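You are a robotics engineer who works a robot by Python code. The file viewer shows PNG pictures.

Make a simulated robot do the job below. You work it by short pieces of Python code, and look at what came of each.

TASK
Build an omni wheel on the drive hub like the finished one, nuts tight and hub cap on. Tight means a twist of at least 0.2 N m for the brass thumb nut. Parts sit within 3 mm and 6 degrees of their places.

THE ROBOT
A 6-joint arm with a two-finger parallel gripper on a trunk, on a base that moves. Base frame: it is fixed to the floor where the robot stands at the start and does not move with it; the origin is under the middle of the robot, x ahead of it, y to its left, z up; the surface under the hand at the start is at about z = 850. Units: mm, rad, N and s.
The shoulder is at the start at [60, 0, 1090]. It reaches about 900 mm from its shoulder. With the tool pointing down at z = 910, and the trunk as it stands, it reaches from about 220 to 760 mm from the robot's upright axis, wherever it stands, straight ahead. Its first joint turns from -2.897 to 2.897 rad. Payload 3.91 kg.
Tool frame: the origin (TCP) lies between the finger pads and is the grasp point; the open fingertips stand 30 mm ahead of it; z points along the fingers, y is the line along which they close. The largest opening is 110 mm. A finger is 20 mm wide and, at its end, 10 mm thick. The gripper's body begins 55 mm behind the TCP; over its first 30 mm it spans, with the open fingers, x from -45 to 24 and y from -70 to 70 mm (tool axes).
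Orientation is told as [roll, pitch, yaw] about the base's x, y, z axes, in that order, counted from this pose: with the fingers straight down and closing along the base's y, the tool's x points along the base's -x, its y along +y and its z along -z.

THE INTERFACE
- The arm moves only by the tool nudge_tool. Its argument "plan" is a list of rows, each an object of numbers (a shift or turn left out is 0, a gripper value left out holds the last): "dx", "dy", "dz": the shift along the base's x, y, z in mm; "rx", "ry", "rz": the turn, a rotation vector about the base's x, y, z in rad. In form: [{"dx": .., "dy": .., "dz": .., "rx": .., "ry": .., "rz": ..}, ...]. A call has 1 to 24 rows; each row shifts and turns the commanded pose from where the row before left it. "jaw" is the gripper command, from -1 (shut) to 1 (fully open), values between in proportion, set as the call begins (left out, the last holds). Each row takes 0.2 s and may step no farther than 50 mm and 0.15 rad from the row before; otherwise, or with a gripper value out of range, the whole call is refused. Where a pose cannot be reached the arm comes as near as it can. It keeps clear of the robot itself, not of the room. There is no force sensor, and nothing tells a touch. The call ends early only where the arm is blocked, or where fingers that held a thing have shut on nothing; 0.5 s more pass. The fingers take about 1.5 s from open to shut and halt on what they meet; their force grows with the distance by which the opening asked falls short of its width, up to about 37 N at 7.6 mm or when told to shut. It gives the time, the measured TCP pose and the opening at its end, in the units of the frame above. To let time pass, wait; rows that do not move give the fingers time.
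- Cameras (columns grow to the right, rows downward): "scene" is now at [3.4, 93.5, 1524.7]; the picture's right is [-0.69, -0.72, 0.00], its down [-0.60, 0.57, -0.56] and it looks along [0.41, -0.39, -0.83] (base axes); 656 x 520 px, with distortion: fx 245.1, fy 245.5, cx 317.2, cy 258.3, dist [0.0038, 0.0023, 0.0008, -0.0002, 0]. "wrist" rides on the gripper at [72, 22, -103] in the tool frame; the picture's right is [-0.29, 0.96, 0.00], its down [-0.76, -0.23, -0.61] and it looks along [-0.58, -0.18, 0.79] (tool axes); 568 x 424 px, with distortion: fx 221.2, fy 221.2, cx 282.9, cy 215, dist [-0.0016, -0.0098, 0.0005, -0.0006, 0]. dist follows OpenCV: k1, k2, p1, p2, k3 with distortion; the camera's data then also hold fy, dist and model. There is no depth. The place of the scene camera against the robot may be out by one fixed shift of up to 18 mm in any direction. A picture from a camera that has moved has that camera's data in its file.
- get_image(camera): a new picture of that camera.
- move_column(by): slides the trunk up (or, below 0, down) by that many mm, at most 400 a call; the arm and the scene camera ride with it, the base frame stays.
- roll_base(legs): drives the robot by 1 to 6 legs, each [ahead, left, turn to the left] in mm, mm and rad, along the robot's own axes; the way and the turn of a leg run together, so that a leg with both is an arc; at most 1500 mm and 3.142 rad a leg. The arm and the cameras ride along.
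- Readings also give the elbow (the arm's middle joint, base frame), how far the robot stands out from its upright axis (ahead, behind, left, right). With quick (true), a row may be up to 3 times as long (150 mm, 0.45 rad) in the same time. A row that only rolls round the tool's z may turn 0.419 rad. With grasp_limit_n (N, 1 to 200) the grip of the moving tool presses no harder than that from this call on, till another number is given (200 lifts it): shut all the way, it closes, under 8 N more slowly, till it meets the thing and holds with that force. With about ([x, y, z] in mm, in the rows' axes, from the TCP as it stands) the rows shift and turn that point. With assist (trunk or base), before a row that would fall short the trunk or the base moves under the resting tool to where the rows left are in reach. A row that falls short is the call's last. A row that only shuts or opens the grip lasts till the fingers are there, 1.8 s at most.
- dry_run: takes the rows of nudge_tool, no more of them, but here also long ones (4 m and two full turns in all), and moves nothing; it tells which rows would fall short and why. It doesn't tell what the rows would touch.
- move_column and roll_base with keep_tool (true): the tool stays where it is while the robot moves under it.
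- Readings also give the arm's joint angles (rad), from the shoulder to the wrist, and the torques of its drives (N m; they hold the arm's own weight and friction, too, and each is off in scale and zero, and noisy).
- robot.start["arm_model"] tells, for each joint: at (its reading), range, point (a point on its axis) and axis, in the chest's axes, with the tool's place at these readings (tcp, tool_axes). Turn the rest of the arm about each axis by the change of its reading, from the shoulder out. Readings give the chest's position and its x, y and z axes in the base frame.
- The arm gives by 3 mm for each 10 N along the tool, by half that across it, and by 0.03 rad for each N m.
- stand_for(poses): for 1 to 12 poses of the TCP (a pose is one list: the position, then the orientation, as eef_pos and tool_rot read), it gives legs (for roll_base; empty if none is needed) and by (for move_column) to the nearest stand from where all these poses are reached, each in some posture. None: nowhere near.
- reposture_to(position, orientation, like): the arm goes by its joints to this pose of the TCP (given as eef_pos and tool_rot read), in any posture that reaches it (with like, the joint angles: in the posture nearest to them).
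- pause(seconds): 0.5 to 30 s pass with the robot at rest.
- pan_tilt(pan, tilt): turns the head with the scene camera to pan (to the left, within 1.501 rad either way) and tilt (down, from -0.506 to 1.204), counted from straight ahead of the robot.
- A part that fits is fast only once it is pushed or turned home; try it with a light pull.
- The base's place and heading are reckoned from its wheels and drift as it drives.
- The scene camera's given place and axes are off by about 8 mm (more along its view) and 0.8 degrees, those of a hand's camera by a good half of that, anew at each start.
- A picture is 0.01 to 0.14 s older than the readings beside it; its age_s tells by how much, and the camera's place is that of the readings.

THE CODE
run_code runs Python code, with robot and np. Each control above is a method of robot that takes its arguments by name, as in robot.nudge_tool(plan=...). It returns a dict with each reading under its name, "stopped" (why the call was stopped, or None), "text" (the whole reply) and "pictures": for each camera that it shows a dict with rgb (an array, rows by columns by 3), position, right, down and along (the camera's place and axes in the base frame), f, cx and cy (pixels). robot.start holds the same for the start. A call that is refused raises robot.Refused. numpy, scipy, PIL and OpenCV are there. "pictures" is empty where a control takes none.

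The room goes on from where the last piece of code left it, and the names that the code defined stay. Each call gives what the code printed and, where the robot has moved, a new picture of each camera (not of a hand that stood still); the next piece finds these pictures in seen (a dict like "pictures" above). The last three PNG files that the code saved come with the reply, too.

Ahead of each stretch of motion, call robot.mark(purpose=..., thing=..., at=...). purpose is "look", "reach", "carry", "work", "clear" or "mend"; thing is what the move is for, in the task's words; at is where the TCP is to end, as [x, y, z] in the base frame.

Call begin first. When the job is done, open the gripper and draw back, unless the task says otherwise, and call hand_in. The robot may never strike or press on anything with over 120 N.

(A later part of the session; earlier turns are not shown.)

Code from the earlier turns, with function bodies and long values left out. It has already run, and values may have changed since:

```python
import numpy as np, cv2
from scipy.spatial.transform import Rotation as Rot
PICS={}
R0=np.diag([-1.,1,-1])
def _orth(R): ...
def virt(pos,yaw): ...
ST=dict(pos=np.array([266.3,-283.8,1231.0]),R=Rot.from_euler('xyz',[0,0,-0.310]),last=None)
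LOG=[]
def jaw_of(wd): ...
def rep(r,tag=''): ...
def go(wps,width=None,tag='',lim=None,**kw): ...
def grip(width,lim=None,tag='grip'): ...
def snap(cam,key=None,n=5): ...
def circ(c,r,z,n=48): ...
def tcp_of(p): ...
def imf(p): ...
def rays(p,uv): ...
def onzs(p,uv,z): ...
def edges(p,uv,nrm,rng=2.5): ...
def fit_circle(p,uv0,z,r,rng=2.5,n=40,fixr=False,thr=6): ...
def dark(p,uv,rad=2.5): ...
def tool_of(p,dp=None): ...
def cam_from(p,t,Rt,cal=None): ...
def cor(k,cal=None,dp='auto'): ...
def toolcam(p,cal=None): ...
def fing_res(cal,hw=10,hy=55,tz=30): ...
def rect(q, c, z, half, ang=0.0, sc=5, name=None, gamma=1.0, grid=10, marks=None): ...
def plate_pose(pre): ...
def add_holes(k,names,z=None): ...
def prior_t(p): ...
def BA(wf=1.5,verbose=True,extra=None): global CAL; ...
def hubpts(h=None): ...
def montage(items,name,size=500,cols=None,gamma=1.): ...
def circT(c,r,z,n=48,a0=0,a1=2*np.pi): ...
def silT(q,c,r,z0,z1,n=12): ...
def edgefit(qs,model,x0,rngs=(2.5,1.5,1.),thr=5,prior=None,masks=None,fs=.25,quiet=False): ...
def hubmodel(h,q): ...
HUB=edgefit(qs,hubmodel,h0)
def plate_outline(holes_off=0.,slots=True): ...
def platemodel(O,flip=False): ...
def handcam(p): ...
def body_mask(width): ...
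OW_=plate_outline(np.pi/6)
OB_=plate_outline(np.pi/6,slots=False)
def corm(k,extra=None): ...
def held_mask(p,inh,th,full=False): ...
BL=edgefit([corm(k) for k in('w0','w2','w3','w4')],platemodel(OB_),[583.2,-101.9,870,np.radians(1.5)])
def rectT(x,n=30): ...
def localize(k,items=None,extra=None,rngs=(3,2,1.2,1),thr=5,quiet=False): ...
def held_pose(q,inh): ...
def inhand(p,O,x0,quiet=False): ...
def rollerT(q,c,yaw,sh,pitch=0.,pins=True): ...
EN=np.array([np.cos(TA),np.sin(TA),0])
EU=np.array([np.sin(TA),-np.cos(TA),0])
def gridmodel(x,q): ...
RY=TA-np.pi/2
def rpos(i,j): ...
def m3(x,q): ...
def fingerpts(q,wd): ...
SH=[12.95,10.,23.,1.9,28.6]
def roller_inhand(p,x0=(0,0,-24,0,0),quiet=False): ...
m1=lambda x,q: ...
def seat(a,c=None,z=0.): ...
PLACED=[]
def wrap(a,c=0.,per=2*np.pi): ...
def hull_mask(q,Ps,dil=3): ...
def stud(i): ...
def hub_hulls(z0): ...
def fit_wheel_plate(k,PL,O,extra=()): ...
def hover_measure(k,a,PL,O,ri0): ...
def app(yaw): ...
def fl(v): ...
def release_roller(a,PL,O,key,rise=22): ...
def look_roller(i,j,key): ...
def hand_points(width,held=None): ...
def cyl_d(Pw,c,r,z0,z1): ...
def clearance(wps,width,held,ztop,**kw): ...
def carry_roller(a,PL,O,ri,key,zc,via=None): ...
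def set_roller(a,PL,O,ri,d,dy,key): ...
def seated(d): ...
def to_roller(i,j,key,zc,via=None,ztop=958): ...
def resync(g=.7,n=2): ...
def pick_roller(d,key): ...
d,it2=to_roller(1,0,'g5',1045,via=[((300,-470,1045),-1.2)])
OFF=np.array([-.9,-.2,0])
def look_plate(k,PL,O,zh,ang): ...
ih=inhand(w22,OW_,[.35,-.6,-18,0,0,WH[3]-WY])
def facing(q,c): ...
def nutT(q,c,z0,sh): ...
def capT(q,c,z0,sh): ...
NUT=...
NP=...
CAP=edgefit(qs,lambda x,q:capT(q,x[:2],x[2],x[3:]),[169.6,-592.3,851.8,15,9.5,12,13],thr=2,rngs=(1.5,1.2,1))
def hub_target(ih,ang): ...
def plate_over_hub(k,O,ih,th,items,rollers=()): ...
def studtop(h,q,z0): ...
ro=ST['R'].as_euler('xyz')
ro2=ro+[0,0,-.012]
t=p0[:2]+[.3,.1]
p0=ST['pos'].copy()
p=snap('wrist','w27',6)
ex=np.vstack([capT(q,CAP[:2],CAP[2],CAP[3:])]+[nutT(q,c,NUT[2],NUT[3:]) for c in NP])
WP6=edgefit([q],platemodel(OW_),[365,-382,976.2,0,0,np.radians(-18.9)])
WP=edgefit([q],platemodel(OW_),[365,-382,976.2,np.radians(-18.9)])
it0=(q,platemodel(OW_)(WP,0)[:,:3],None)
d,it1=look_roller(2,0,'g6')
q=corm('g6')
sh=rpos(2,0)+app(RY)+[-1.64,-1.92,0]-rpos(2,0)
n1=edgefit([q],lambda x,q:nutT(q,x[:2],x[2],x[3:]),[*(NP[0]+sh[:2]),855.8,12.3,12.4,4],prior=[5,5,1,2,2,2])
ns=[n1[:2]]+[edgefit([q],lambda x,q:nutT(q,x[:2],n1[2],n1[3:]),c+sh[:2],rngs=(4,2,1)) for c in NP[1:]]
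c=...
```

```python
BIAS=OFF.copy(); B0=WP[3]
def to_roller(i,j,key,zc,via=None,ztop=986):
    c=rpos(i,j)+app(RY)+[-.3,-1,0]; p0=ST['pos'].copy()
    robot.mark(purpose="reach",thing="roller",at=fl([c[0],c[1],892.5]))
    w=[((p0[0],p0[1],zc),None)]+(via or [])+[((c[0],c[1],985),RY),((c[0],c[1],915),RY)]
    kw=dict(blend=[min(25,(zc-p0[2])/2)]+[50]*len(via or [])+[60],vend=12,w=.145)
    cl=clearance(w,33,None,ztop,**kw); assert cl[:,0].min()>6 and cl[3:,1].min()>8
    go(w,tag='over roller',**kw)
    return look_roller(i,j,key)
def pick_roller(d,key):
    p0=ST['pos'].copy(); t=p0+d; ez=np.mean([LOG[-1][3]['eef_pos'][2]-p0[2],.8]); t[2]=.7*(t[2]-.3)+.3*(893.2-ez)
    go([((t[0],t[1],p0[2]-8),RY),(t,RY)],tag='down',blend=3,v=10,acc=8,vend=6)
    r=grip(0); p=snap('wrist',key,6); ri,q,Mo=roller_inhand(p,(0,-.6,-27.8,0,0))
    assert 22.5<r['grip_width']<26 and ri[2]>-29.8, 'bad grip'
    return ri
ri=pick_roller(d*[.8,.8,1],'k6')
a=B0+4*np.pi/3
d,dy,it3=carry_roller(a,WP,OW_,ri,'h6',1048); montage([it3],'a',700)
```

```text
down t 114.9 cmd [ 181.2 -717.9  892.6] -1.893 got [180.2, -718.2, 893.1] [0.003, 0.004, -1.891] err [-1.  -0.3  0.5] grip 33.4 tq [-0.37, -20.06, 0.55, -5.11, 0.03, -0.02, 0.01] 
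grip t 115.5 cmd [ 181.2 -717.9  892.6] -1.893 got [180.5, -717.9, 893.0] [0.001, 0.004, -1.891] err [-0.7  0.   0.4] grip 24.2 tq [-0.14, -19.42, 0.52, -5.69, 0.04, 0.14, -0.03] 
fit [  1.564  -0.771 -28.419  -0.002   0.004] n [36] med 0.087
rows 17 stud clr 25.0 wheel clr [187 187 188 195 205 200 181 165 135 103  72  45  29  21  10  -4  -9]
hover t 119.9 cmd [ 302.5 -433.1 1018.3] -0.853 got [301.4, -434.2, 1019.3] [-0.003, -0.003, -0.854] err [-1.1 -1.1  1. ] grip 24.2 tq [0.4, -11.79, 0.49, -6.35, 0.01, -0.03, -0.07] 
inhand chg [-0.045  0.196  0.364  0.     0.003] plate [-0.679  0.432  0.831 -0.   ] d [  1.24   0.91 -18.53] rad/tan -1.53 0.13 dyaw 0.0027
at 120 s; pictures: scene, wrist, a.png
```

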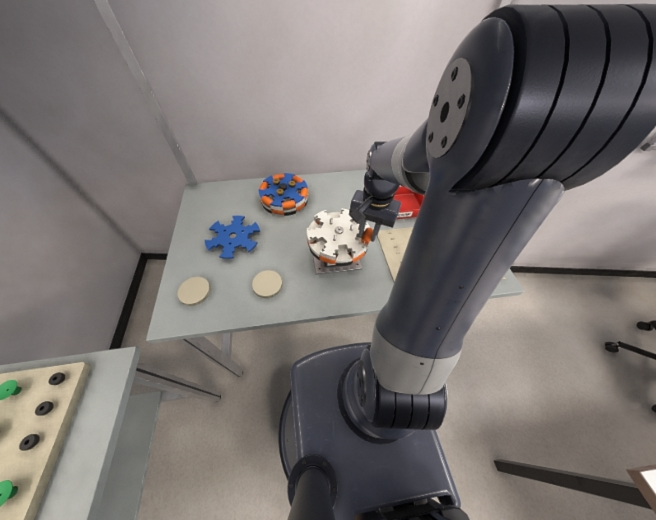

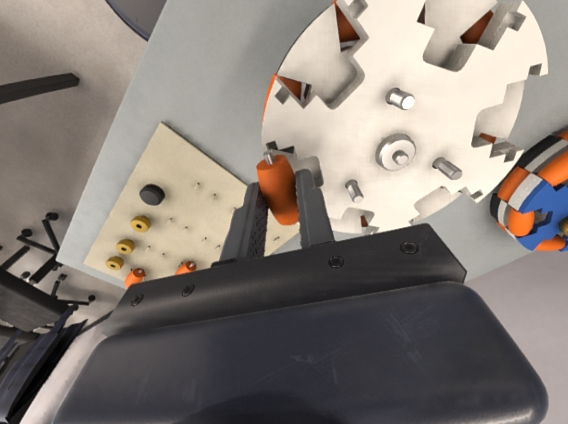

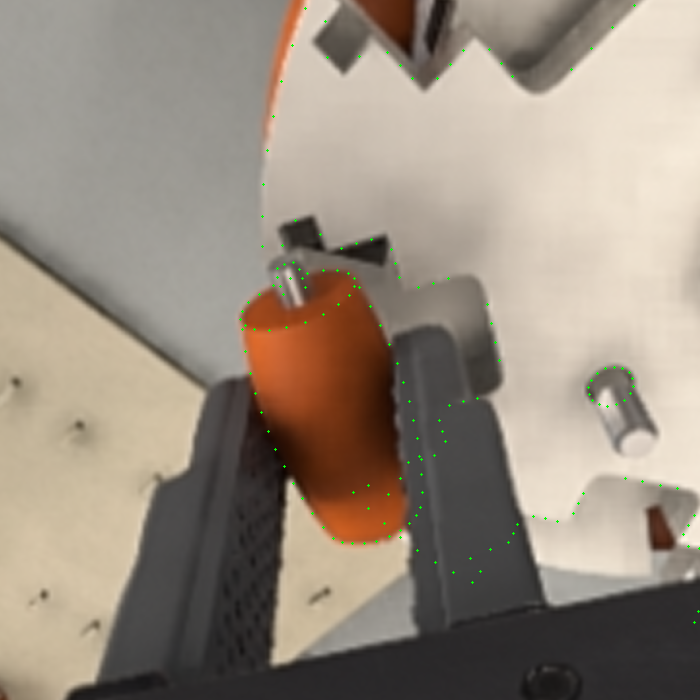

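```python
TANS={}
def tan_of(a,d): return -np.sin(a)*d[0]+np.cos(a)*d[1]
def finish_roller(a,ri,d,dy,n):
    d,dy,it0=set_roller(a,WP,OW_,ri,d*[.9,.9,1],dy*.5,f'p{n}')
    assert seated(d)
    TANS[round(np.degrees(a))]=-tan_of(a,d)
    it1=release_roller(a,WP,OW_,f'r{n}'); resync(.4)
    return [it0,it1]
its=finish_roller(a,ri,d,dy,6)
d,it2=to_roller(3,0,'g7',1035,via=[((250,-560,1035),-1.25)])
assert np.linalg.norm(d[:2])<4
ri=pick_roller(d*[.8,.8,1],'k7')
a=B0+np.pi
d,dy,it3=carry_roller(a,WP,OW_,ri,'h7',1048); montage(its+[it2,it3],'a',500)
```

```text
set t 120.9 cmd [ 303.7 -432.3  999.5] -0.851 got [302.2, -434.2, 1001.4] [-0.004, 0.001, -0.853] err [-1.5 -1.9  1.9] grip 24.2 tq [-1.16, -9.78, 0.52, -4.77, 0.18, -0.27, 0.04] 
IN-HAND CHANGED
inhand chg [-4.377  2.841  8.889 -0.006 -0.025] plate [-1.244 -1.184  0.424  0.002] d [ 0.83 -4.49 -8.44] rad/tan 2.33 3.92 dyaw 0.008
Traceback (most recent call last):
  File "code53", line 10, in <module>
    its=finish_roller(a,ri,d,dy,6)
  File "code53", line 6, in finish_roller
    assert seated(d)
           ~~~~~~^^^
AssertionError
at 121 s; pictures: scene, wrist
```

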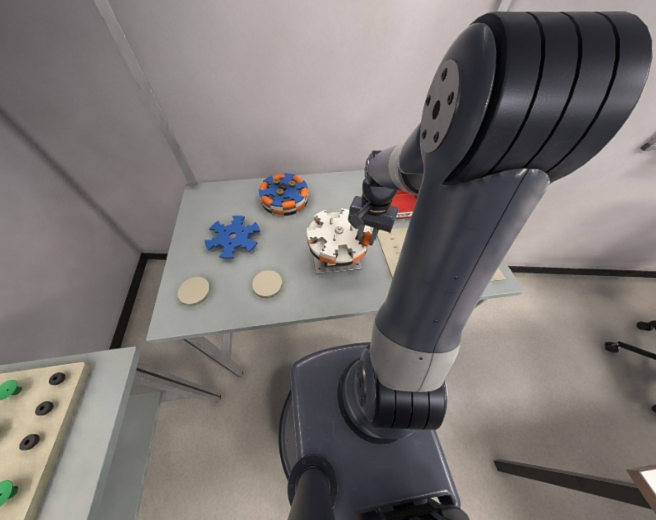

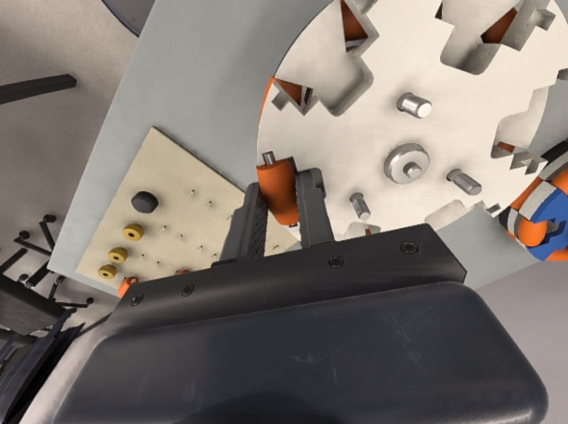

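```python
def roller_inhand(p,x0=(0,0,-24,0,0),quiet=False,upper=False):
    q=handcam(p); q['mask']=cv2.erode(body_mask(float(p['grip_width'])),np.ones((3,3),np.uint8)); x0=np.array(x0,float)
    T=rollerT(q,x0[:3],x0[3],SH,x0[4]); keep=T[:,2]>(x0[2]+1.5 if upper else -999)
    m=lambda x,q:rollerT(q,x[:3],x[3],SH,x[4])[keep]
    x=edgefit([q],m,x0,rngs=(2.5,1.5,1) if upper else (4,2.5,1.5,1),prior=[2,.15,1,.05,.05] if upper else [5,.6,5,.1,.1],quiet=quiet); return x,q,m(x,q)[:,:3]
def hover_measure(k,a,PL,O,ri0):
    p=PICS[k]; ri,_,_=roller_inhand(p,ri0,quiet=True,upper=k[0]=='p'); chg=ri-ri0
    if abs(chg[0])<.9 and abs(chg[2])<1.8 and abs(chg[3])<.03 and abs(chg[4])<.045: ri=np.array(ri0)
    else: print('IN-HAND CHANGED')
    q=cor(k); Rh=q['Rt']@R0; c=q['t']+Rh@ri[:3]; yaw=Rot.from_matrix(Rh).as_euler('xyz')[2]+ri[3]
    held=rollerT(q,c,yaw,SH)[:,:3]
    x,q=fit_wheel_plate(k,PL,O,[held]); a2=a+x[3]-PL[-1]; sp=seat(a2,x,x[2]-3.8); d=sp-c; dy=wrap(a2+np.pi/2-yaw,0,np.pi)
    er=np.array([np.cos(a),np.sin(a),0]); et=np.array([-er[1],er[0],0]); p['platefit']=x
    print('inhand chg',chg.round(3),'plate',(x-np.r_[PL[:3],PL[-1]]).round(3),'d',d.round(2),'rad/tan',(d@er).round(2),(d@et).round(2),'dyaw',round(dy,4))
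    return d,dy,(q,np.vstack([platemodel(O)(x,0)[:,:3],held]),(284,185,65))
d,dy,it0=hover_measure('p6',a,WP,OW_,ri); montage([it0],'a',900)
```

```text
inhand chg [ 0.368  0.008 -0.307  0.004  0.011] plate [-1.234 -1.177  0.412  0.002] d [0.14 0.69 0.44] rad/tan -0.56 -0.42 dyaw 0.0023
at 121 s; pictures: a.png
```

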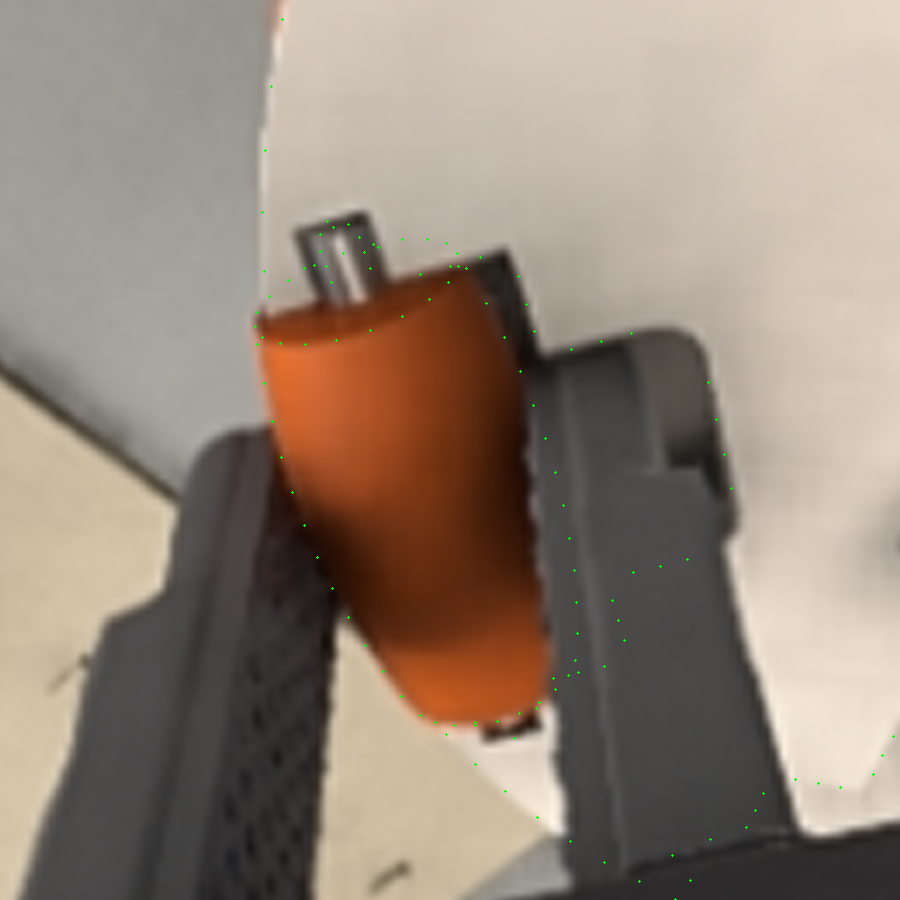

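```python
def release_roller(a,PL,O,key,rise=22):
    p0=ST['pos'].copy(); robot.mark(purpose="clear",thing="roller",at=fl(p0+[0,0,rise]))
    grip(33,tag='open'); p=snap('wrist',key,5)
    q=corm(key); sp=seat(a,PL,PL[2]-3.8); PLACED.append((sp,a+np.pi/2))
    x,_=fit_wheel_plate(key,PL,O); s_=seat(a+x[3]-PL[-1],x,x[2]-3.8); keep=rollerT(q,s_,a+np.pi/2,SH)[:,2]>s_[2]+1.5
    m=lambda v,q:rollerT(q,v[:3],v[3],SH,v[4])[keep]
    v=edgefit([q],m,np.r_[s_,a+np.pi/2,0],rngs=(3,2,1),prior=[3,3,.3,.05,.02],quiet=True)
    print('rests at',(v[:3]-s_).round(2),'tan',tan_of(a,v[:3]-s_).round(2),'yaw',round(v[3]-a-np.pi/2,3),'pitch',round(v[4],3))
    return (q,m(v,q)[:,:3],(284,185,60))
TANS[221]=.42
its=[release_roller(a,WP,OW_,'r6')]; resync(.4)
d,it2=to_roller(3,0,'g7',1035,via=[((250,-560,1035),-1.25)])
assert np.linalg.norm(d[:2])<4
ri=pick_roller(d*[.8,.8,1],'k7')
a=B0+np.pi
d,dy,it3=carry_roller(a,WP,OW_,ri,'h7',1048); montage(its+[it2,it3],'a',400,cols=3)
```

```text
open t 121.5 cmd [ 303.7 -432.3  999.5] -0.851 got [303.8, -432.9, 998.9] [-0.006, 0.004, -0.852] err [ 0.1 -0.6 -0.6] grip 33.1 tq [-0.31, -12.97, 0.56, -5.35, -0.04, -0.01, 0.02] 
rests at [-0.11 -0.46  0.  ] tan 0.28 yaw 0.003 pitch 0.006
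rows 17 stud clr 16.0 wheel clr [-15   0  17  18  36  65  96 129 140 155 175 199 227 255 273 272 271]
over roller t 125.9 cmd [ 154.1 -798.2  915. ] -1.893 got [153.4, -797.2, 918.5] [-0.004, 0.0, -1.891] err [-0.7  1.   3.5] grip 33.1 tq [-0.29, -22.14, 0.53, -6.17, 0.0, 0.01, 0.01] 
roller (3, 0) [-1.95 -3.01 -0.94] 0.001 t-cmd [-1.33  0.38  2.07] d [  0.36  -2.62 -24.5 ]
down t 127.0 cmd [ 154.3 -800.3  890.5] -1.893 got [156.2, -798.7, 892.4] [-0.006, 0.0, -1.891] err [1.9 1.6 1.9] grip 33.1 tq [-0.22, -22.25, 0.46, -5.88, 0.02, -0.02, -0.01] 
grip t 127.8 cmd [ 154.3 -800.3  890.5] -1.893 got [155.4, -800.9, 892.5] [-0.006, 0.0, -1.891] err [ 1.1 -0.6  2. ] grip 24.0 tq [-0.02, -22.06, 0.5, -6.21, 0.01, 0.06, -0.03] 
fit [ -0.217  -0.704 -27.334   0.003   0.002] n [36] med 0.09
rows 19 stud clr 25.0 wheel clr [273 273 275 281 281 253 222 193 169 136 101  69  40  25  21  20   9  -5 -10]
hover t 132.6 cmd [ 287.1 -355.7 1017.2] -1.9 got [286.9, -355.5, 1016.3] [-0.006, 0.0, -1.891] err [-0.2  0.2 -0.9] grip 24.0 tq [0.06, -9.96, 0.5, -5.54, 0.04, -0.04, -0.03] 
inhand chg [-0.048  0.089  0.126  0.001 -0.002] plate [-2.209  0.272 -0.445 -0.   ] d [ -0.03   0.52 -16.22] rad/tan 0.19 -0.48 dyaw -0.0098
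at 133 s; pictures: scene, wrist, a.png
```

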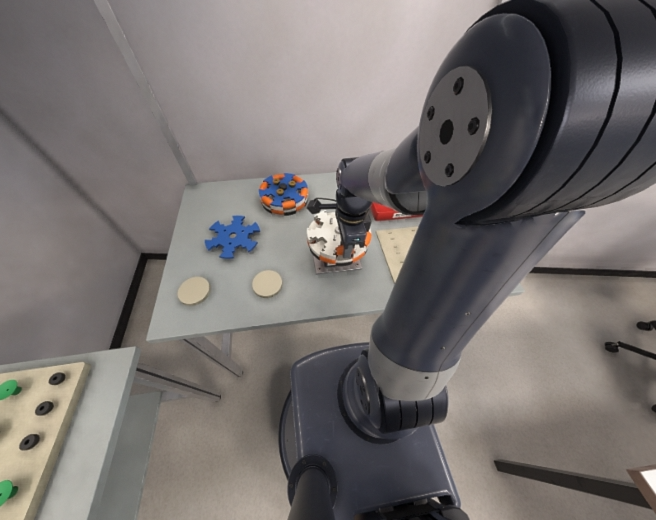

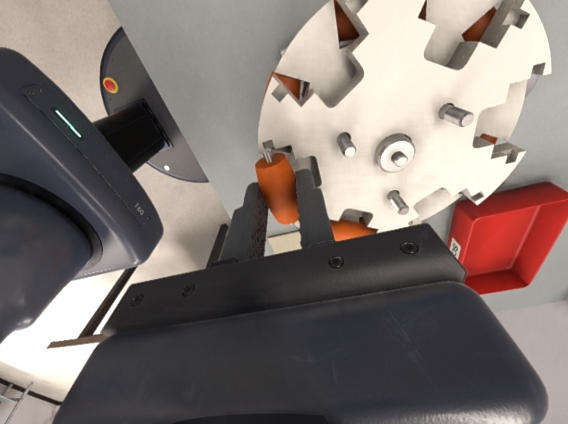

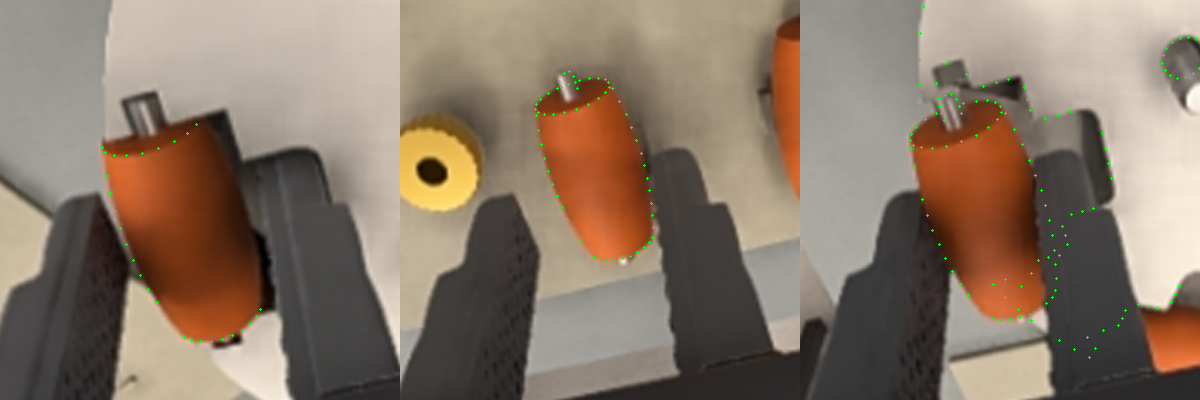

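```python
its=finish_roller(a,ri,d,dy,7)
d,it2=to_roller(2,1,'g8',1036,via=[((268,-520,1036),RY)])
assert np.linalg.norm(d[:2])<4
ri=pick_roller(d*[.8,.8,1],'k8')
a=B0+2*np.pi/3
d,dy,it3=carry_roller(a,WP,OW_,ri,'h8',1056); montage(its+[it2,it3],'a',500); print(ST['last']['joint angles'])
```

```text
set t 134.0 cmd [ 287.  -355.3 1000.7] -1.905 got [288.4, -355.3, 999.7] [-0.005, -0.002, -1.901] err [ 1.4 -0.  -1. ] grip 24.0 tq [-0.45, -10.37, 0.49, -5.82, 0.14, -0.01, 0.01] 
inhand chg [ 0.097 -0.008 -0.085  0.003  0.003] plate [-3.758  1.576 -0.253  0.001] d [-0.39 -0.62  0.13] rad/tan 0.17 0.71 dyaw -0.0028
open t 134.6 cmd [ 287.  -355.3 1000.7] -1.905 got [288.2, -355.4, 999.8] [-0.002, -0.001, -1.9] err [ 1.2 -0.1 -0.9] grip 32.9 tq [-0.42, -10.08, 0.46, -5.59, 0.03, 0.13, 0.02] 
rests at [ 0.45  0.57 -0.01] tan -0.69 yaw 0.007 pitch 0.006
rows 15 stud clr 16.0 wheel clr [-14   0  18  19  19  35  67 102 121 135 156 178 189 187 186]
over roller t 138.8 cmd [ 239.6 -737.6  915. ] -1.893 got [239.8, -739.2, 915.4] [-0.001, 0.002, -1.893] err [ 0.2 -1.6  0.4] grip 32.9 tq [0.11, -21.23, 0.49, -6.07, 0.01, 0.06, 0.0] 
roller (2, 1) [-1.73 -1.13 -0.65] 0.003 t-cmd [-1.04 -0.92 -0.55] d [  0.12   0.43 -21.59]
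down t 139.9 cmd [ 239.7 -737.2  893. ] -1.893 got [239.7, -736.9, 894.2] [-0.001, 0.002, -1.893] err [0.  0.3 1.2] grip 32.9 tq [0.26, -21.55, 0.59, -6.12, 0.05, 0.03, -0.04] 
grip t 140.5 cmd [ 239.7 -737.2  893. ] -1.893 got [239.8, -736.8, 893.8] [-0.001, 0.002, -1.893] err [0.1 0.4 0.8] grip 23.9 tq [-0.09, -21.52, 0.51, -5.89, 0.03, 0.06, -0.02] 
fit [  1.657  -0.726 -28.916   0.001   0.006] n [37] med 0.108
rows 20 stud clr 17.0 wheel clr [186 186 189 199 211 211 185 150 115  82  52  32  29  29  29  29  28  11  -3  -8]
hover t 145.6 cmd [ 348.8 -301.6 1018.8] -2.947 got [348.1, -298.9, 1018.9] [0.004, 0.004, -2.943] err [-0.7  2.7  0.1] grip 23.9 tq [0.43, -12.93, 0.53, -6.35, 0.01, 0.09, -0.06] 
inhand chg [ 0.02   0.059 -0.044 -0.001  0.005] plate [-2.177  2.3    1.377  0.001] d [  0.47  -2.74 -16.36] rad/tan -2.78 0.07 dyaw -0.0056
[-0.195, 0.41, 0.0, 1.747, 0.0, 0.983, 2.827]
at 146 s; pictures: scene, wrist, a.png
```

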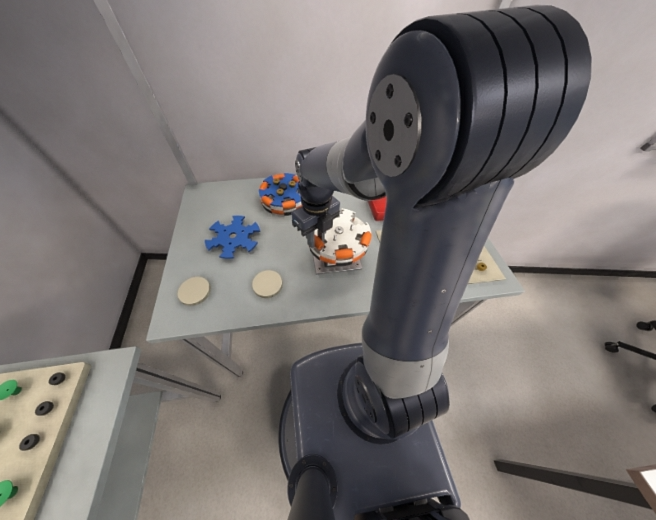

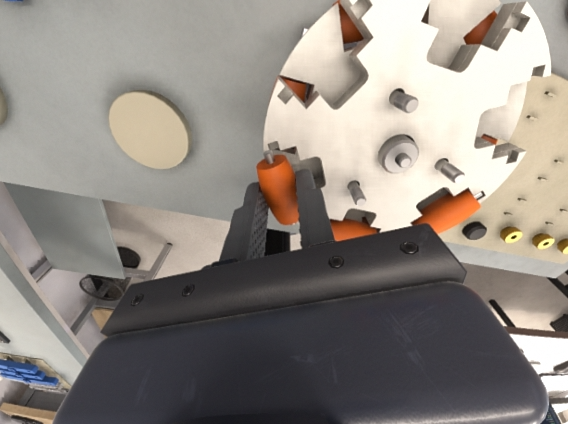

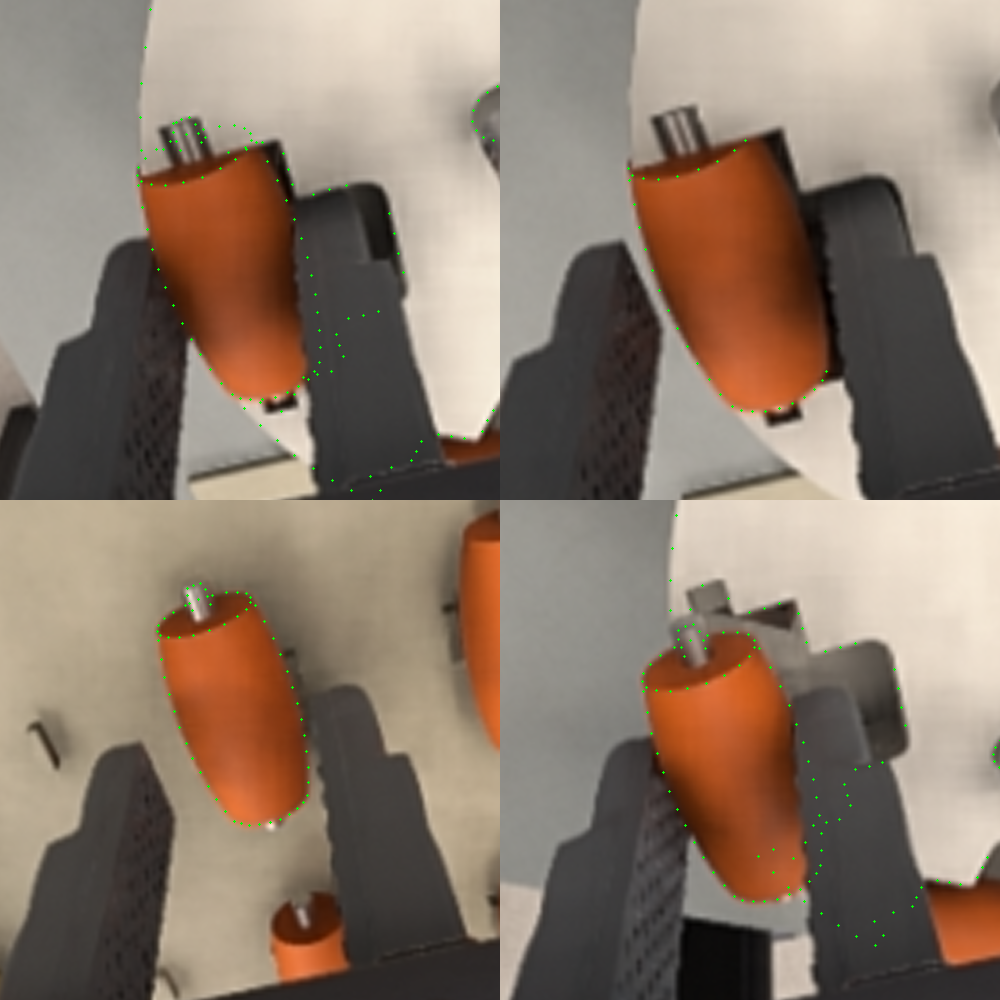

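```python
its=finish_roller(a,ri,d*[1.05,1.05,1],dy,8)
d,it2=to_roller(2,2,'g9',1042,via=[((330,-520,1042),-2.4)])
assert np.linalg.norm(d[:2])<4
ri=pick_roller(d*[.8,.8,1],'k9')
a=B0+5*np.pi/3
d,dy,it3=carry_roller(a,WP,OW_,ri,'h9',1046); montage(its+[it2,it3],'a',500)
```

```text
set t 146.7 cmd [ 349.3 -304.2 1002.1] -2.95 got [349.2, -302.6, 1002.8] [0.0, -0.001, -2.95] err [-0.1  1.6  0.7] grip 23.9 tq [1.09, -12.96, 0.53, -5.62, -0.27, -0.16, -0.01] 
inhand chg [ 0.246  0.045 -0.167  0.005  0.014] plate [-3.007  2.649 -0.453  0.001] d [-0.2   0.51 -0.41] rad/tan 0.54 0.1 dyaw 0.0008
open t 147.3 cmd [ 349.3 -304.2 1002.1] -2.95 got [349.5, -302.4, 1003.2] [0.0, -0.001, -2.95] err [0.2 1.8 1.1] grip 32.9 tq [0.1, -12.36, 0.55, -5.87, -0.13, 0.06, 0.03] 
rests at [ 0.31 -0.61 -0.01] tan -0.18 yaw 0.003 pitch 0.003
rows 19 stud clr 11.0 wheel clr [-12   3  22  25  25  25  25  25  27  50  81 114 132 146 165 185 194 192 191]
over roller t 152.1 cmd [ 298.3 -757.2  915. ] -1.893 got [298.1, -758.0, 913.0] [-0.006, 0.002, -1.892] err [-0.2 -0.8 -2. ] grip 32.9 tq [-0.19, -23.14, 0.48, -6.4, 0.02, -0.03, -0.02] 
roller (2, 2) [-0.69 -1.28 -0.02] 0.002 t-cmd [ 0.46  0.69 -2.06] d [ -0.2   -1.29 -19.45]
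down t 153.2 cmd [ 298.1 -758.2  894.8] -1.893 got [297.7, -758.0, 893.6] [-0.008, 0.002, -1.893] err [-0.4  0.2 -1.2] grip 32.9 tq [0.19, -23.24, 0.49, -6.73, 0.04, 0.02, -0.06] 
grip t 153.8 cmd [ 298.1 -758.2  894.8] -1.893 got [298.0, -758.3, 894.6] [-0.001, 0.002, -1.895] err [-0.1 -0.1 -0.2] grip 24.0 tq [-0.13, -23.36, 0.52, -6.69, 0.01, 0.08, 0.0] 
fit [ -0.648  -0.642 -29.461   0.005   0.007] n [38] med 0.137
rows 17 stud clr 22.0 wheel clr [192 192 196 206 218 217 197 165 134 102  71  44  27  19  11  -3  -8]
hover t 158.4 cmd [ 377.5 -459.  1019.3] -2.947 got [376.7, -458.6, 1018.3] [-0.004, 0.0, -2.945] err [-0.8  0.4 -1. ] grip 24.0 tq [0.19, -15.77, 0.6, -6.55, 0.04, 0.01, -0.02] 
inhand chg [-0.391  0.098  0.48  -0.004 -0.007] plate [-2.406  2.185 -0.086 -0.   ] d [  0.23  -1.27 -15.79] rad/tan 1.29 -0.02 dyaw -0.0078
at 158 s; pictures: scene, wrist, a.png
```

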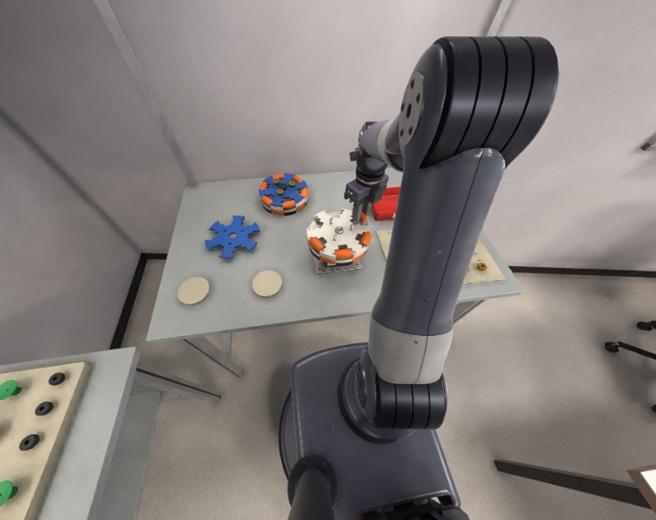

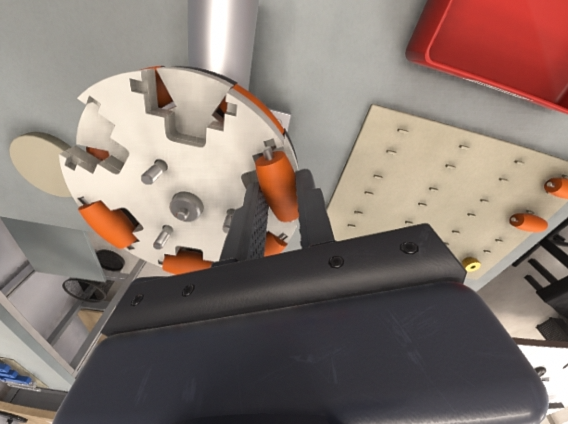

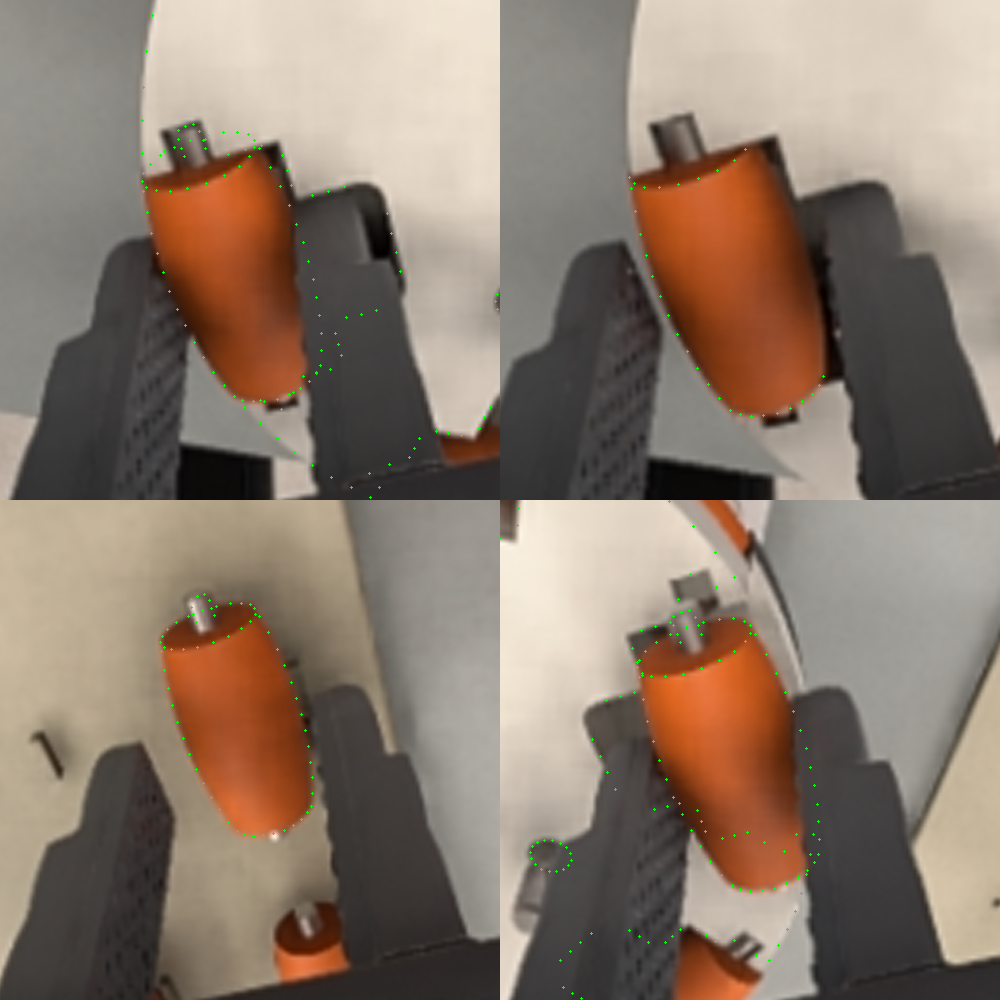

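```python
def resync(g=.7,n=3):
    e=np.mean([np.array(l[3]['eef_pos'])-l[1] for l in LOG[-n:]],axis=0)-[0,0,.7]; ST['pos']+=g*e*[1,1,.7]
its=finish_roller(a,ri,d,dy,9)
d,it2=to_roller(3,2,'g10',1036,via=[((350,-570,1036),-2.6)])
assert np.linalg.norm(d[:2])<4
ri=pick_roller(d*[.8,.8,1]-[0,0,.7],'k10')
a=B0
d,dy,it3=carry_roller(a,WP,OW_,ri,'h10',1048); montage(its+[it2,it3],'a',500)
```

```text
set t 159.7 cmd [ 377.7 -460.1 1003.3] -2.951 got [377.0, -459.5, 1001.5] [-0.007, -0.001, -2.945] err [-0.7  0.6 -1.8] grip 24.0 tq [0.39, -16.56, 0.52, -6.26, -0.34, -0.15, -0.11] 
inhand chg [-0.014 -0.015 -0.007 -0.003  0.003] plate [-1.228 -1.763  3.15   0.029] d [ 4.79 -3.27  2.51] rad/tan 4.13 4.07 dyaw 0.0232
Traceback (most recent call last):
  File "code58", line 4, in <module>
    its=finish_roller(a,ri,d,dy,9)
  File "code53", line 6, in finish_roller
    assert seated(d)
           ~~~~~~^^^
AssertionError
at 160 s; pictures: scene, wrist
```

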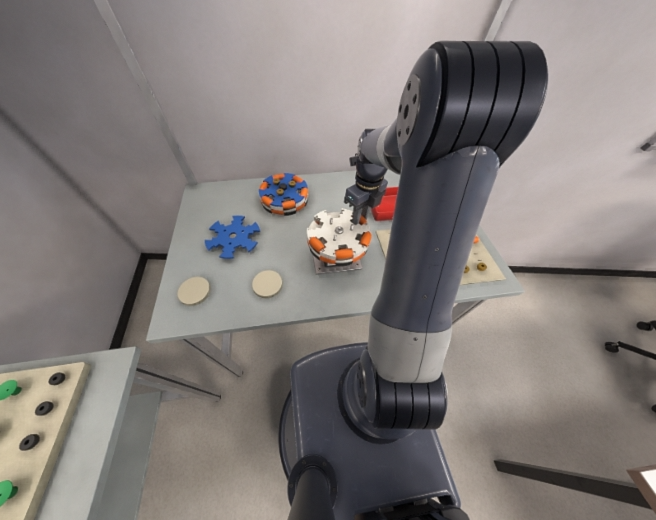

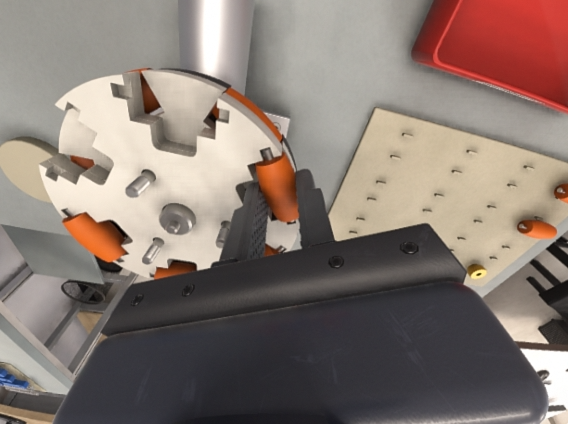

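```python
def fit_wheel_plate(k,PL,O,extra=()):
    q=corm(k); q['mask']=q['mask']|hull_mask(q,hub_hulls(PL[2])+list(extra)+[rollerT(q,c,y,SH)[:,:3] for c,y in PLACED if c[2]>PL[2]-14],5)
    x0=np.r_[PL[:3]+app(PICS[k]['cmdR'][2])+[-1.3,0,0],PL[-1]]
    x=edgefit([q],platemodel(O),x0,rngs=(4,3,2,1.2,1),thr=3,prior=[3,3,.6,.003],quiet=True)
    return x,q
d,dy,it0=hover_measure('p9',a,WP,OW_,ri); montage([it0,(it0[0],it0[1],(180,180,140))],'a',560)
```

```text
inhand chg [-0.014 -0.015 -0.007 -0.003  0.003] plate [-3.467  2.007  0.509  0.   ] d [ 0.3   0.03 -0.13] rad/tan 0.03 0.3 dyaw -0.0056
at 160 s; pictures: a.png
```

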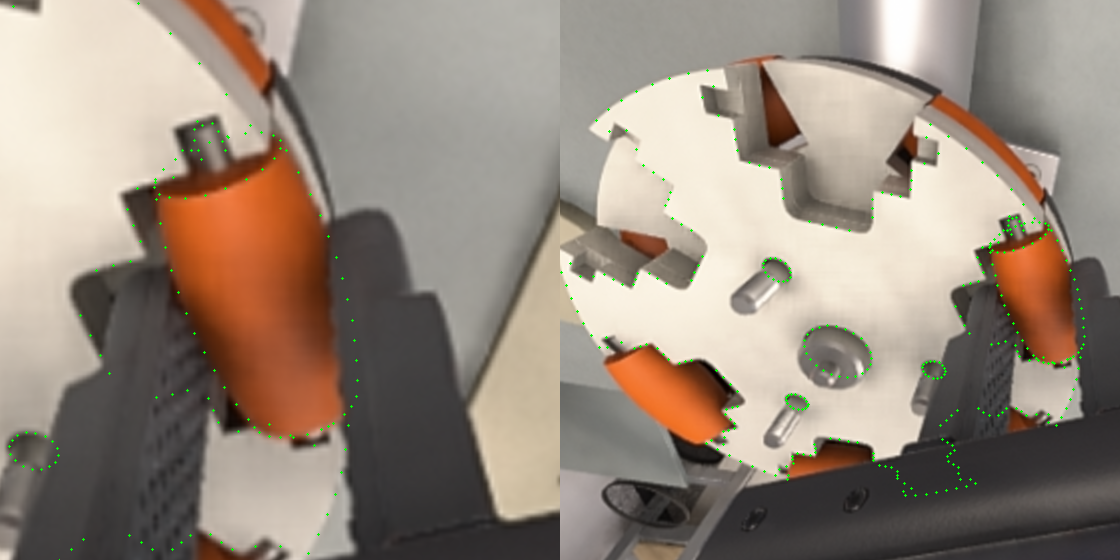

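```python
TANS[281]=-.3
its=[release_roller(a,WP,OW_,'r9')]; resync(.7)
d,it2=to_roller(3,2,'g10',1036,via=[((350,-570,1036),-2.6)])
assert np.linalg.norm(d[:2])<4
ri=pick_roller(d*[.8,.8,1]-[0,0,.6],'k10')
a=B0
d,dy,it3=carry_roller(a,WP,OW_,ri,'h10',1048); montage(its+[it2,it3],'a',400,cols=3)
```

```text
open t 160.3 cmd [ 377.7 -460.1 1003.3] -2.951 got [377.5, -459.9, 1001.6] [0.0, -0.004, -2.947] err [-0.2  0.2 -1.7] grip 33.0 tq [0.18, -15.6, 0.55, -6.0, 0.04, -0.04, -0.08] 
rests at [-0.31  0.01  0.02] tan -0.3 yaw -0.0 pitch -0.005
rows 17 stud clr 14.0 wheel clr [-12   2  19  19  36  65  95 128 154 174 192 214 238 262 276 275 275]
over roller t 164.2 cmd [ 271.4 -837.4  915. ] -1.893 got [270.6, -837.8, 914.3] [-0.003, 0.001, -1.893] err [-0.8 -0.4 -0.7] grip 33.0 tq [0.45, -25.02, 0.63, -6.96, 0.02, -0.02, -0.07] 
roller (3, 2) [-1.44 -1.19 -0.03] 0.004 t-cmd [-0.95 -0.14 -1.15] d [  0.41  -0.24 -20.38]
down t 165.9 cmd [ 271.8 -837.6  893.5] -1.893 got [272.1, -837.4, 894.7] [-0.003, 0.001, -1.893] err [0.3 0.2 1.2] grip 33.0 tq [-0.36, -25.65, 0.5, -6.88, 0.0, 0.0, 0.0] 
grip t 166.7 cmd [ 271.8 -837.6  893.5] -1.893 got [272.4, -836.9, 894.7] [-0.003, 0.001, -1.893] err [0.6 0.7 1.2] grip 23.7 tq [-0.08, -25.12, 0.63, -7.31, 0.04, 0.07, -0.02] 
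fit [  2.283  -0.729 -29.46    0.001   0.   ] n [40] med 0.089
rows 18 stud clr 22.0 wheel clr [275 275 277 284 276 244 212 185 149 111  76  44  25  21  21  12  -2  -8]
hover t 171.2 cmd [ 439.3 -405.1 1019.3] -1.9 got [438.7, -404.6, 1021.2] [-0.003, -0.002, -1.902] err [-0.6  0.5  1.9] grip 23.7 tq [0.2, -17.37, 0.51, -7.02, 0.1, -0.01, -0.05] 
inhand chg [-0.054  0.09   0.173  0.003  0.002] plate [-2.941  0.036  0.974  0.001] d [  0.72  -0.02 -18.13] rad/tan 0.69 0.22 dyaw -0.0002
at 171 s; pictures: scene, wrist, a.png
```

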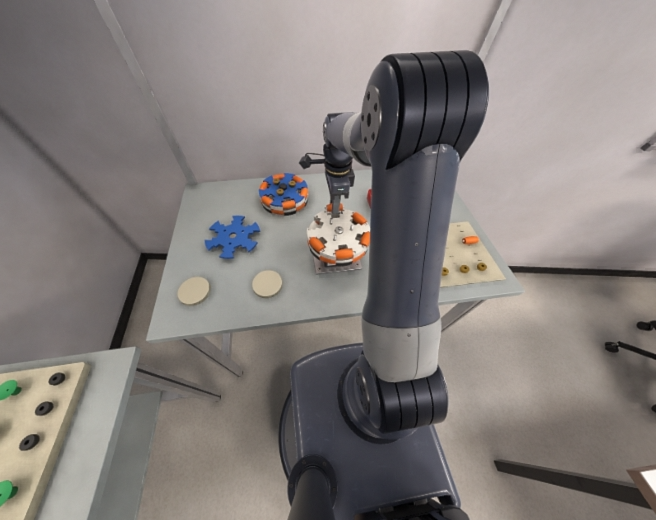

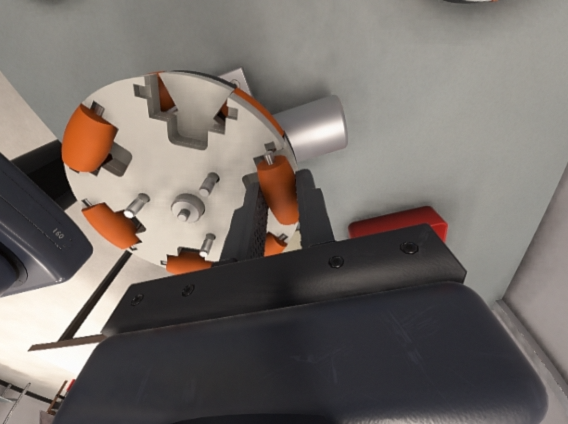

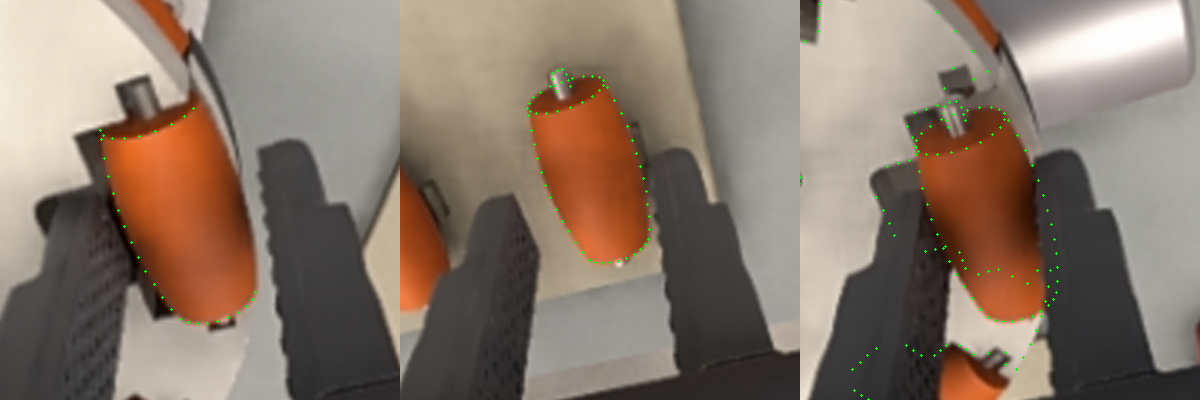

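```python
its=finish_roller(a,ri,d,dy,10)
d,it2=to_roller(3,1,'g11',1038,via=[((385,-540,1038),RY)])
assert np.linalg.norm(d[:2])<4
d[2]=.5*(d[2]-.5)+.5*(-22.8)
ri=pick_roller(d*[.8,.8,1],'k11')
a=B0+np.pi/3
d,dy,it3=carry_roller(a,WP,OW_,ri,'h11',1056); montage(its+[it2,it3],'a',500)
```

```text
set t 172.2 cmd [ 440.  -405.1 1000.9] -1.9 got [439.2, -404.0, 1001.8] [-0.003, -0.002, -1.902] err [-0.8  1.1  0.9] grip 23.7 tq [-1.05, -15.41, 0.42, -5.56, 0.23, -0.17, 0.02] 
inhand chg [-0.274  0.026  0.41  -0.002 -0.002] plate [-1.648  1.894  0.445 -0.001] d [ 0.56 -0.47  0.34] rad/tan 0.68 -0.27 dyaw 0.0002
open t 172.8 cmd [ 440.  -405.1 1000.9] -1.9 got [439.1, -404.3, 1002.0] [-0.003, -0.002, -1.902] err [-0.9  0.8  1.1] grip 32.7 tq [-0.29, -17.55, 0.58, -6.39, -0.06, 0.08, 0.03] 
rests at [-0.46  0.69  0.11] tan 0.5 yaw 0.004 pitch -0.009
rows 17 stud clr 14.0 wheel clr [-13   1  19  21  21  41  73 108 129 144 166 194 225 254 272 271 271]
over roller t 177.3 cmd [ 212.8 -817.8  915. ] -1.893 got [213.0, -818.1, 916.6] [-0.003, 0.0, -1.892] err [ 0.2 -0.3  1.6] grip 32.7 tq [-0.22, -23.69, 0.46, -6.59, -0.01, 0.01, 0.02] 
roller (3, 1) [-0.35 -2.46 -1.11] 0.004 t-cmd [ 2.03 -0.08  0.52] d [ -1.48  -1.68 -23.13]
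down t 178.4 cmd [ 211.6 -819.2  891.6] -1.893 got [211.9, -819.5, 891.9] [-0.003, 0.002, -1.892] err [ 0.3 -0.3  0.3] grip 32.7 tq [0.11, -23.85, 0.46, -6.84, 0.01, -0.01, -0.05] 
grip t 179.2 cmd [ 211.6 -819.2  891.6] -1.893 got [212.2, -819.9, 892.1] [-0.005, 0.002, -1.892] err [ 0.6 -0.7  0.5] grip 23.8 tq [-0.13, -23.77, 0.56, -6.73, 0.05, -0.02, -0.01] 
fit [ -0.051  -0.67  -27.501  -0.001  -0.002] n [36] med 0.091
rows 22 stud clr 17.0 wheel clr [273 273 275 278 283 267 238 210 185 160 124  89  57  34  29  29  29  29  27  10  -4 -10]
hover t 184.5 cmd [ 424.  -329.1 1017.4] -0.853 got [424.3, -327.8, 1018.7] [-0.003, 0.0, -0.85] err [0.3 1.3 1.3] grip 23.8 tq [0.16, -15.86, 0.5, -6.82, 0.07, 0.1, -0.05] 
IN-HAND CHANGED
inhand chg [-3.774  0.636  5.338  0.009 -0.062] plate [-0.466 -0.386  0.314  0.   ] d [  2.39  -3.42 -22.29] rad/tan -0.45 -4.14 dyaw -0.0108
at 185 s; pictures: scene, wrist, a.png
```

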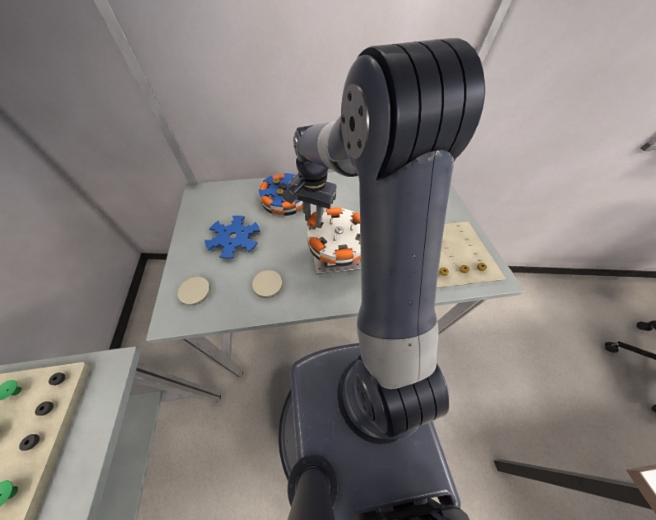

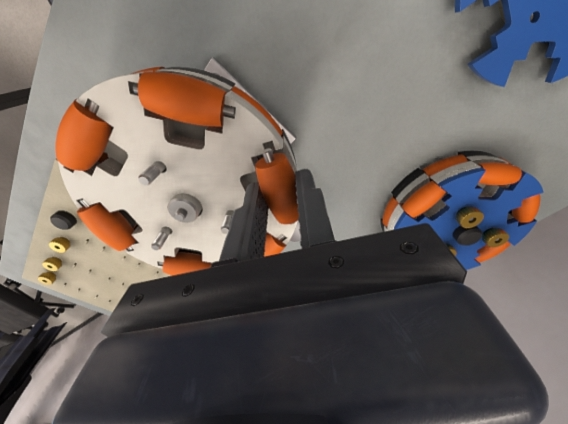

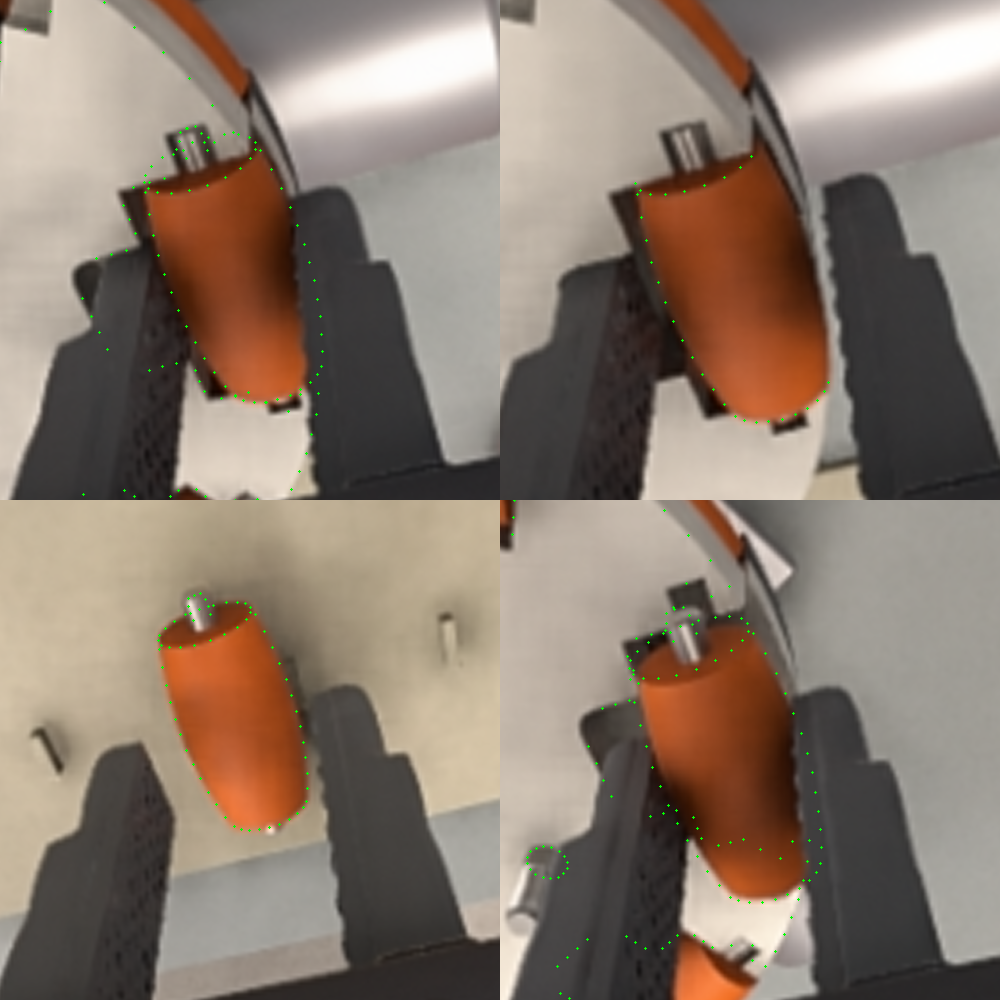

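```python
PICS['ph11']=PICS['h11']
d,dy,it3=hover_measure('ph11',a,WP,OW_,ri)
assert np.linalg.norm(d[:2])<2.5
its=finish_roller(a,ri,d,dy,11); montage([it3]+its,'a',400,cols=3); print(TANS)
# blue plate thickness
q=cor('h4'); BL2=edgefit([corm('h4')],platemodel(OB_),BL); ims=[]
for a_ in(BL[3]+np.pi,BL[3]+4*np.pi/3):
    er=np.array([np.cos(a_),np.sin(a_),0]);et=np.array([-er[1],er[0],0])
    Pp=[BL2[:3]+88.3*er+sg*24*et+[0,0,-dz] for sg in(-1,1) for dz in (0,7,14)]+[BL2[:3]+51*er+sg*8*et+[0,0,-dz] for sg in(-1,1) for dz in (0,7,14)]
    ims.append((q,np.array(Pp),None))
montage(ims,'c',600)
print(fit_circle(cor('h8'),(149,130),862,42,rng=4))
```

```text
inhand chg [-0.012  0.031  0.016  0.001 -0.   ] plate [-0.47  -0.386  0.312  0.   ] d [  0.39  -0.15 -16.95] rad/tan 0.19 -0.37 dyaw -0.0017
set t 185.6 cmd [ 424.4 -329.3 1000.1] -0.854 got [424.5, -328.3, 1000.4] [-0.003, 0.0, -0.85] err [0.1 1.  0.3] grip 23.8 tq [-0.03, -16.41, 0.48, -6.34, 0.06, 0.06, -0.05] 
inhand chg [-0.156 -0.017  0.177 -0.006 -0.001] plate [-1.013  0.691  0.536  0.001] d [-0.1   0.08 -0.36] rad/tan -0.02 0.12 dyaw -0.0011
open t 186.2 cmd [ 424.4 -329.3 1000.1] -0.854 got [424.2, -328.0, 1000.3] [-0.005, 0.0, -0.85] err [-0.2  1.3  0.2] grip 32.7 tq [-0.07, -16.17, 0.5, -6.18, 0.02, 0.11, -0.01] 
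rests at [ 0.08 -0.18  0.16] tan -0.19 yaw 0.002 pitch -0.002
{221: 0.42, 161: np.float64(-0.7109282262709389), 101: np.float64(-0.09591747271588491), 281: -0.3, -19: np.float64(0.26569323850519105), 41: np.float64(-0.12445593172206412)}
fit [ 582.753 -101.907  869.943    0.029] n [187] med 0.126
(array([149.29019258, 133.90643749]), np.float64(44.088104627029686), 0.1501202810197384, 40)
at 186 s; pictures: scene, wrist, a.png, c.png
```

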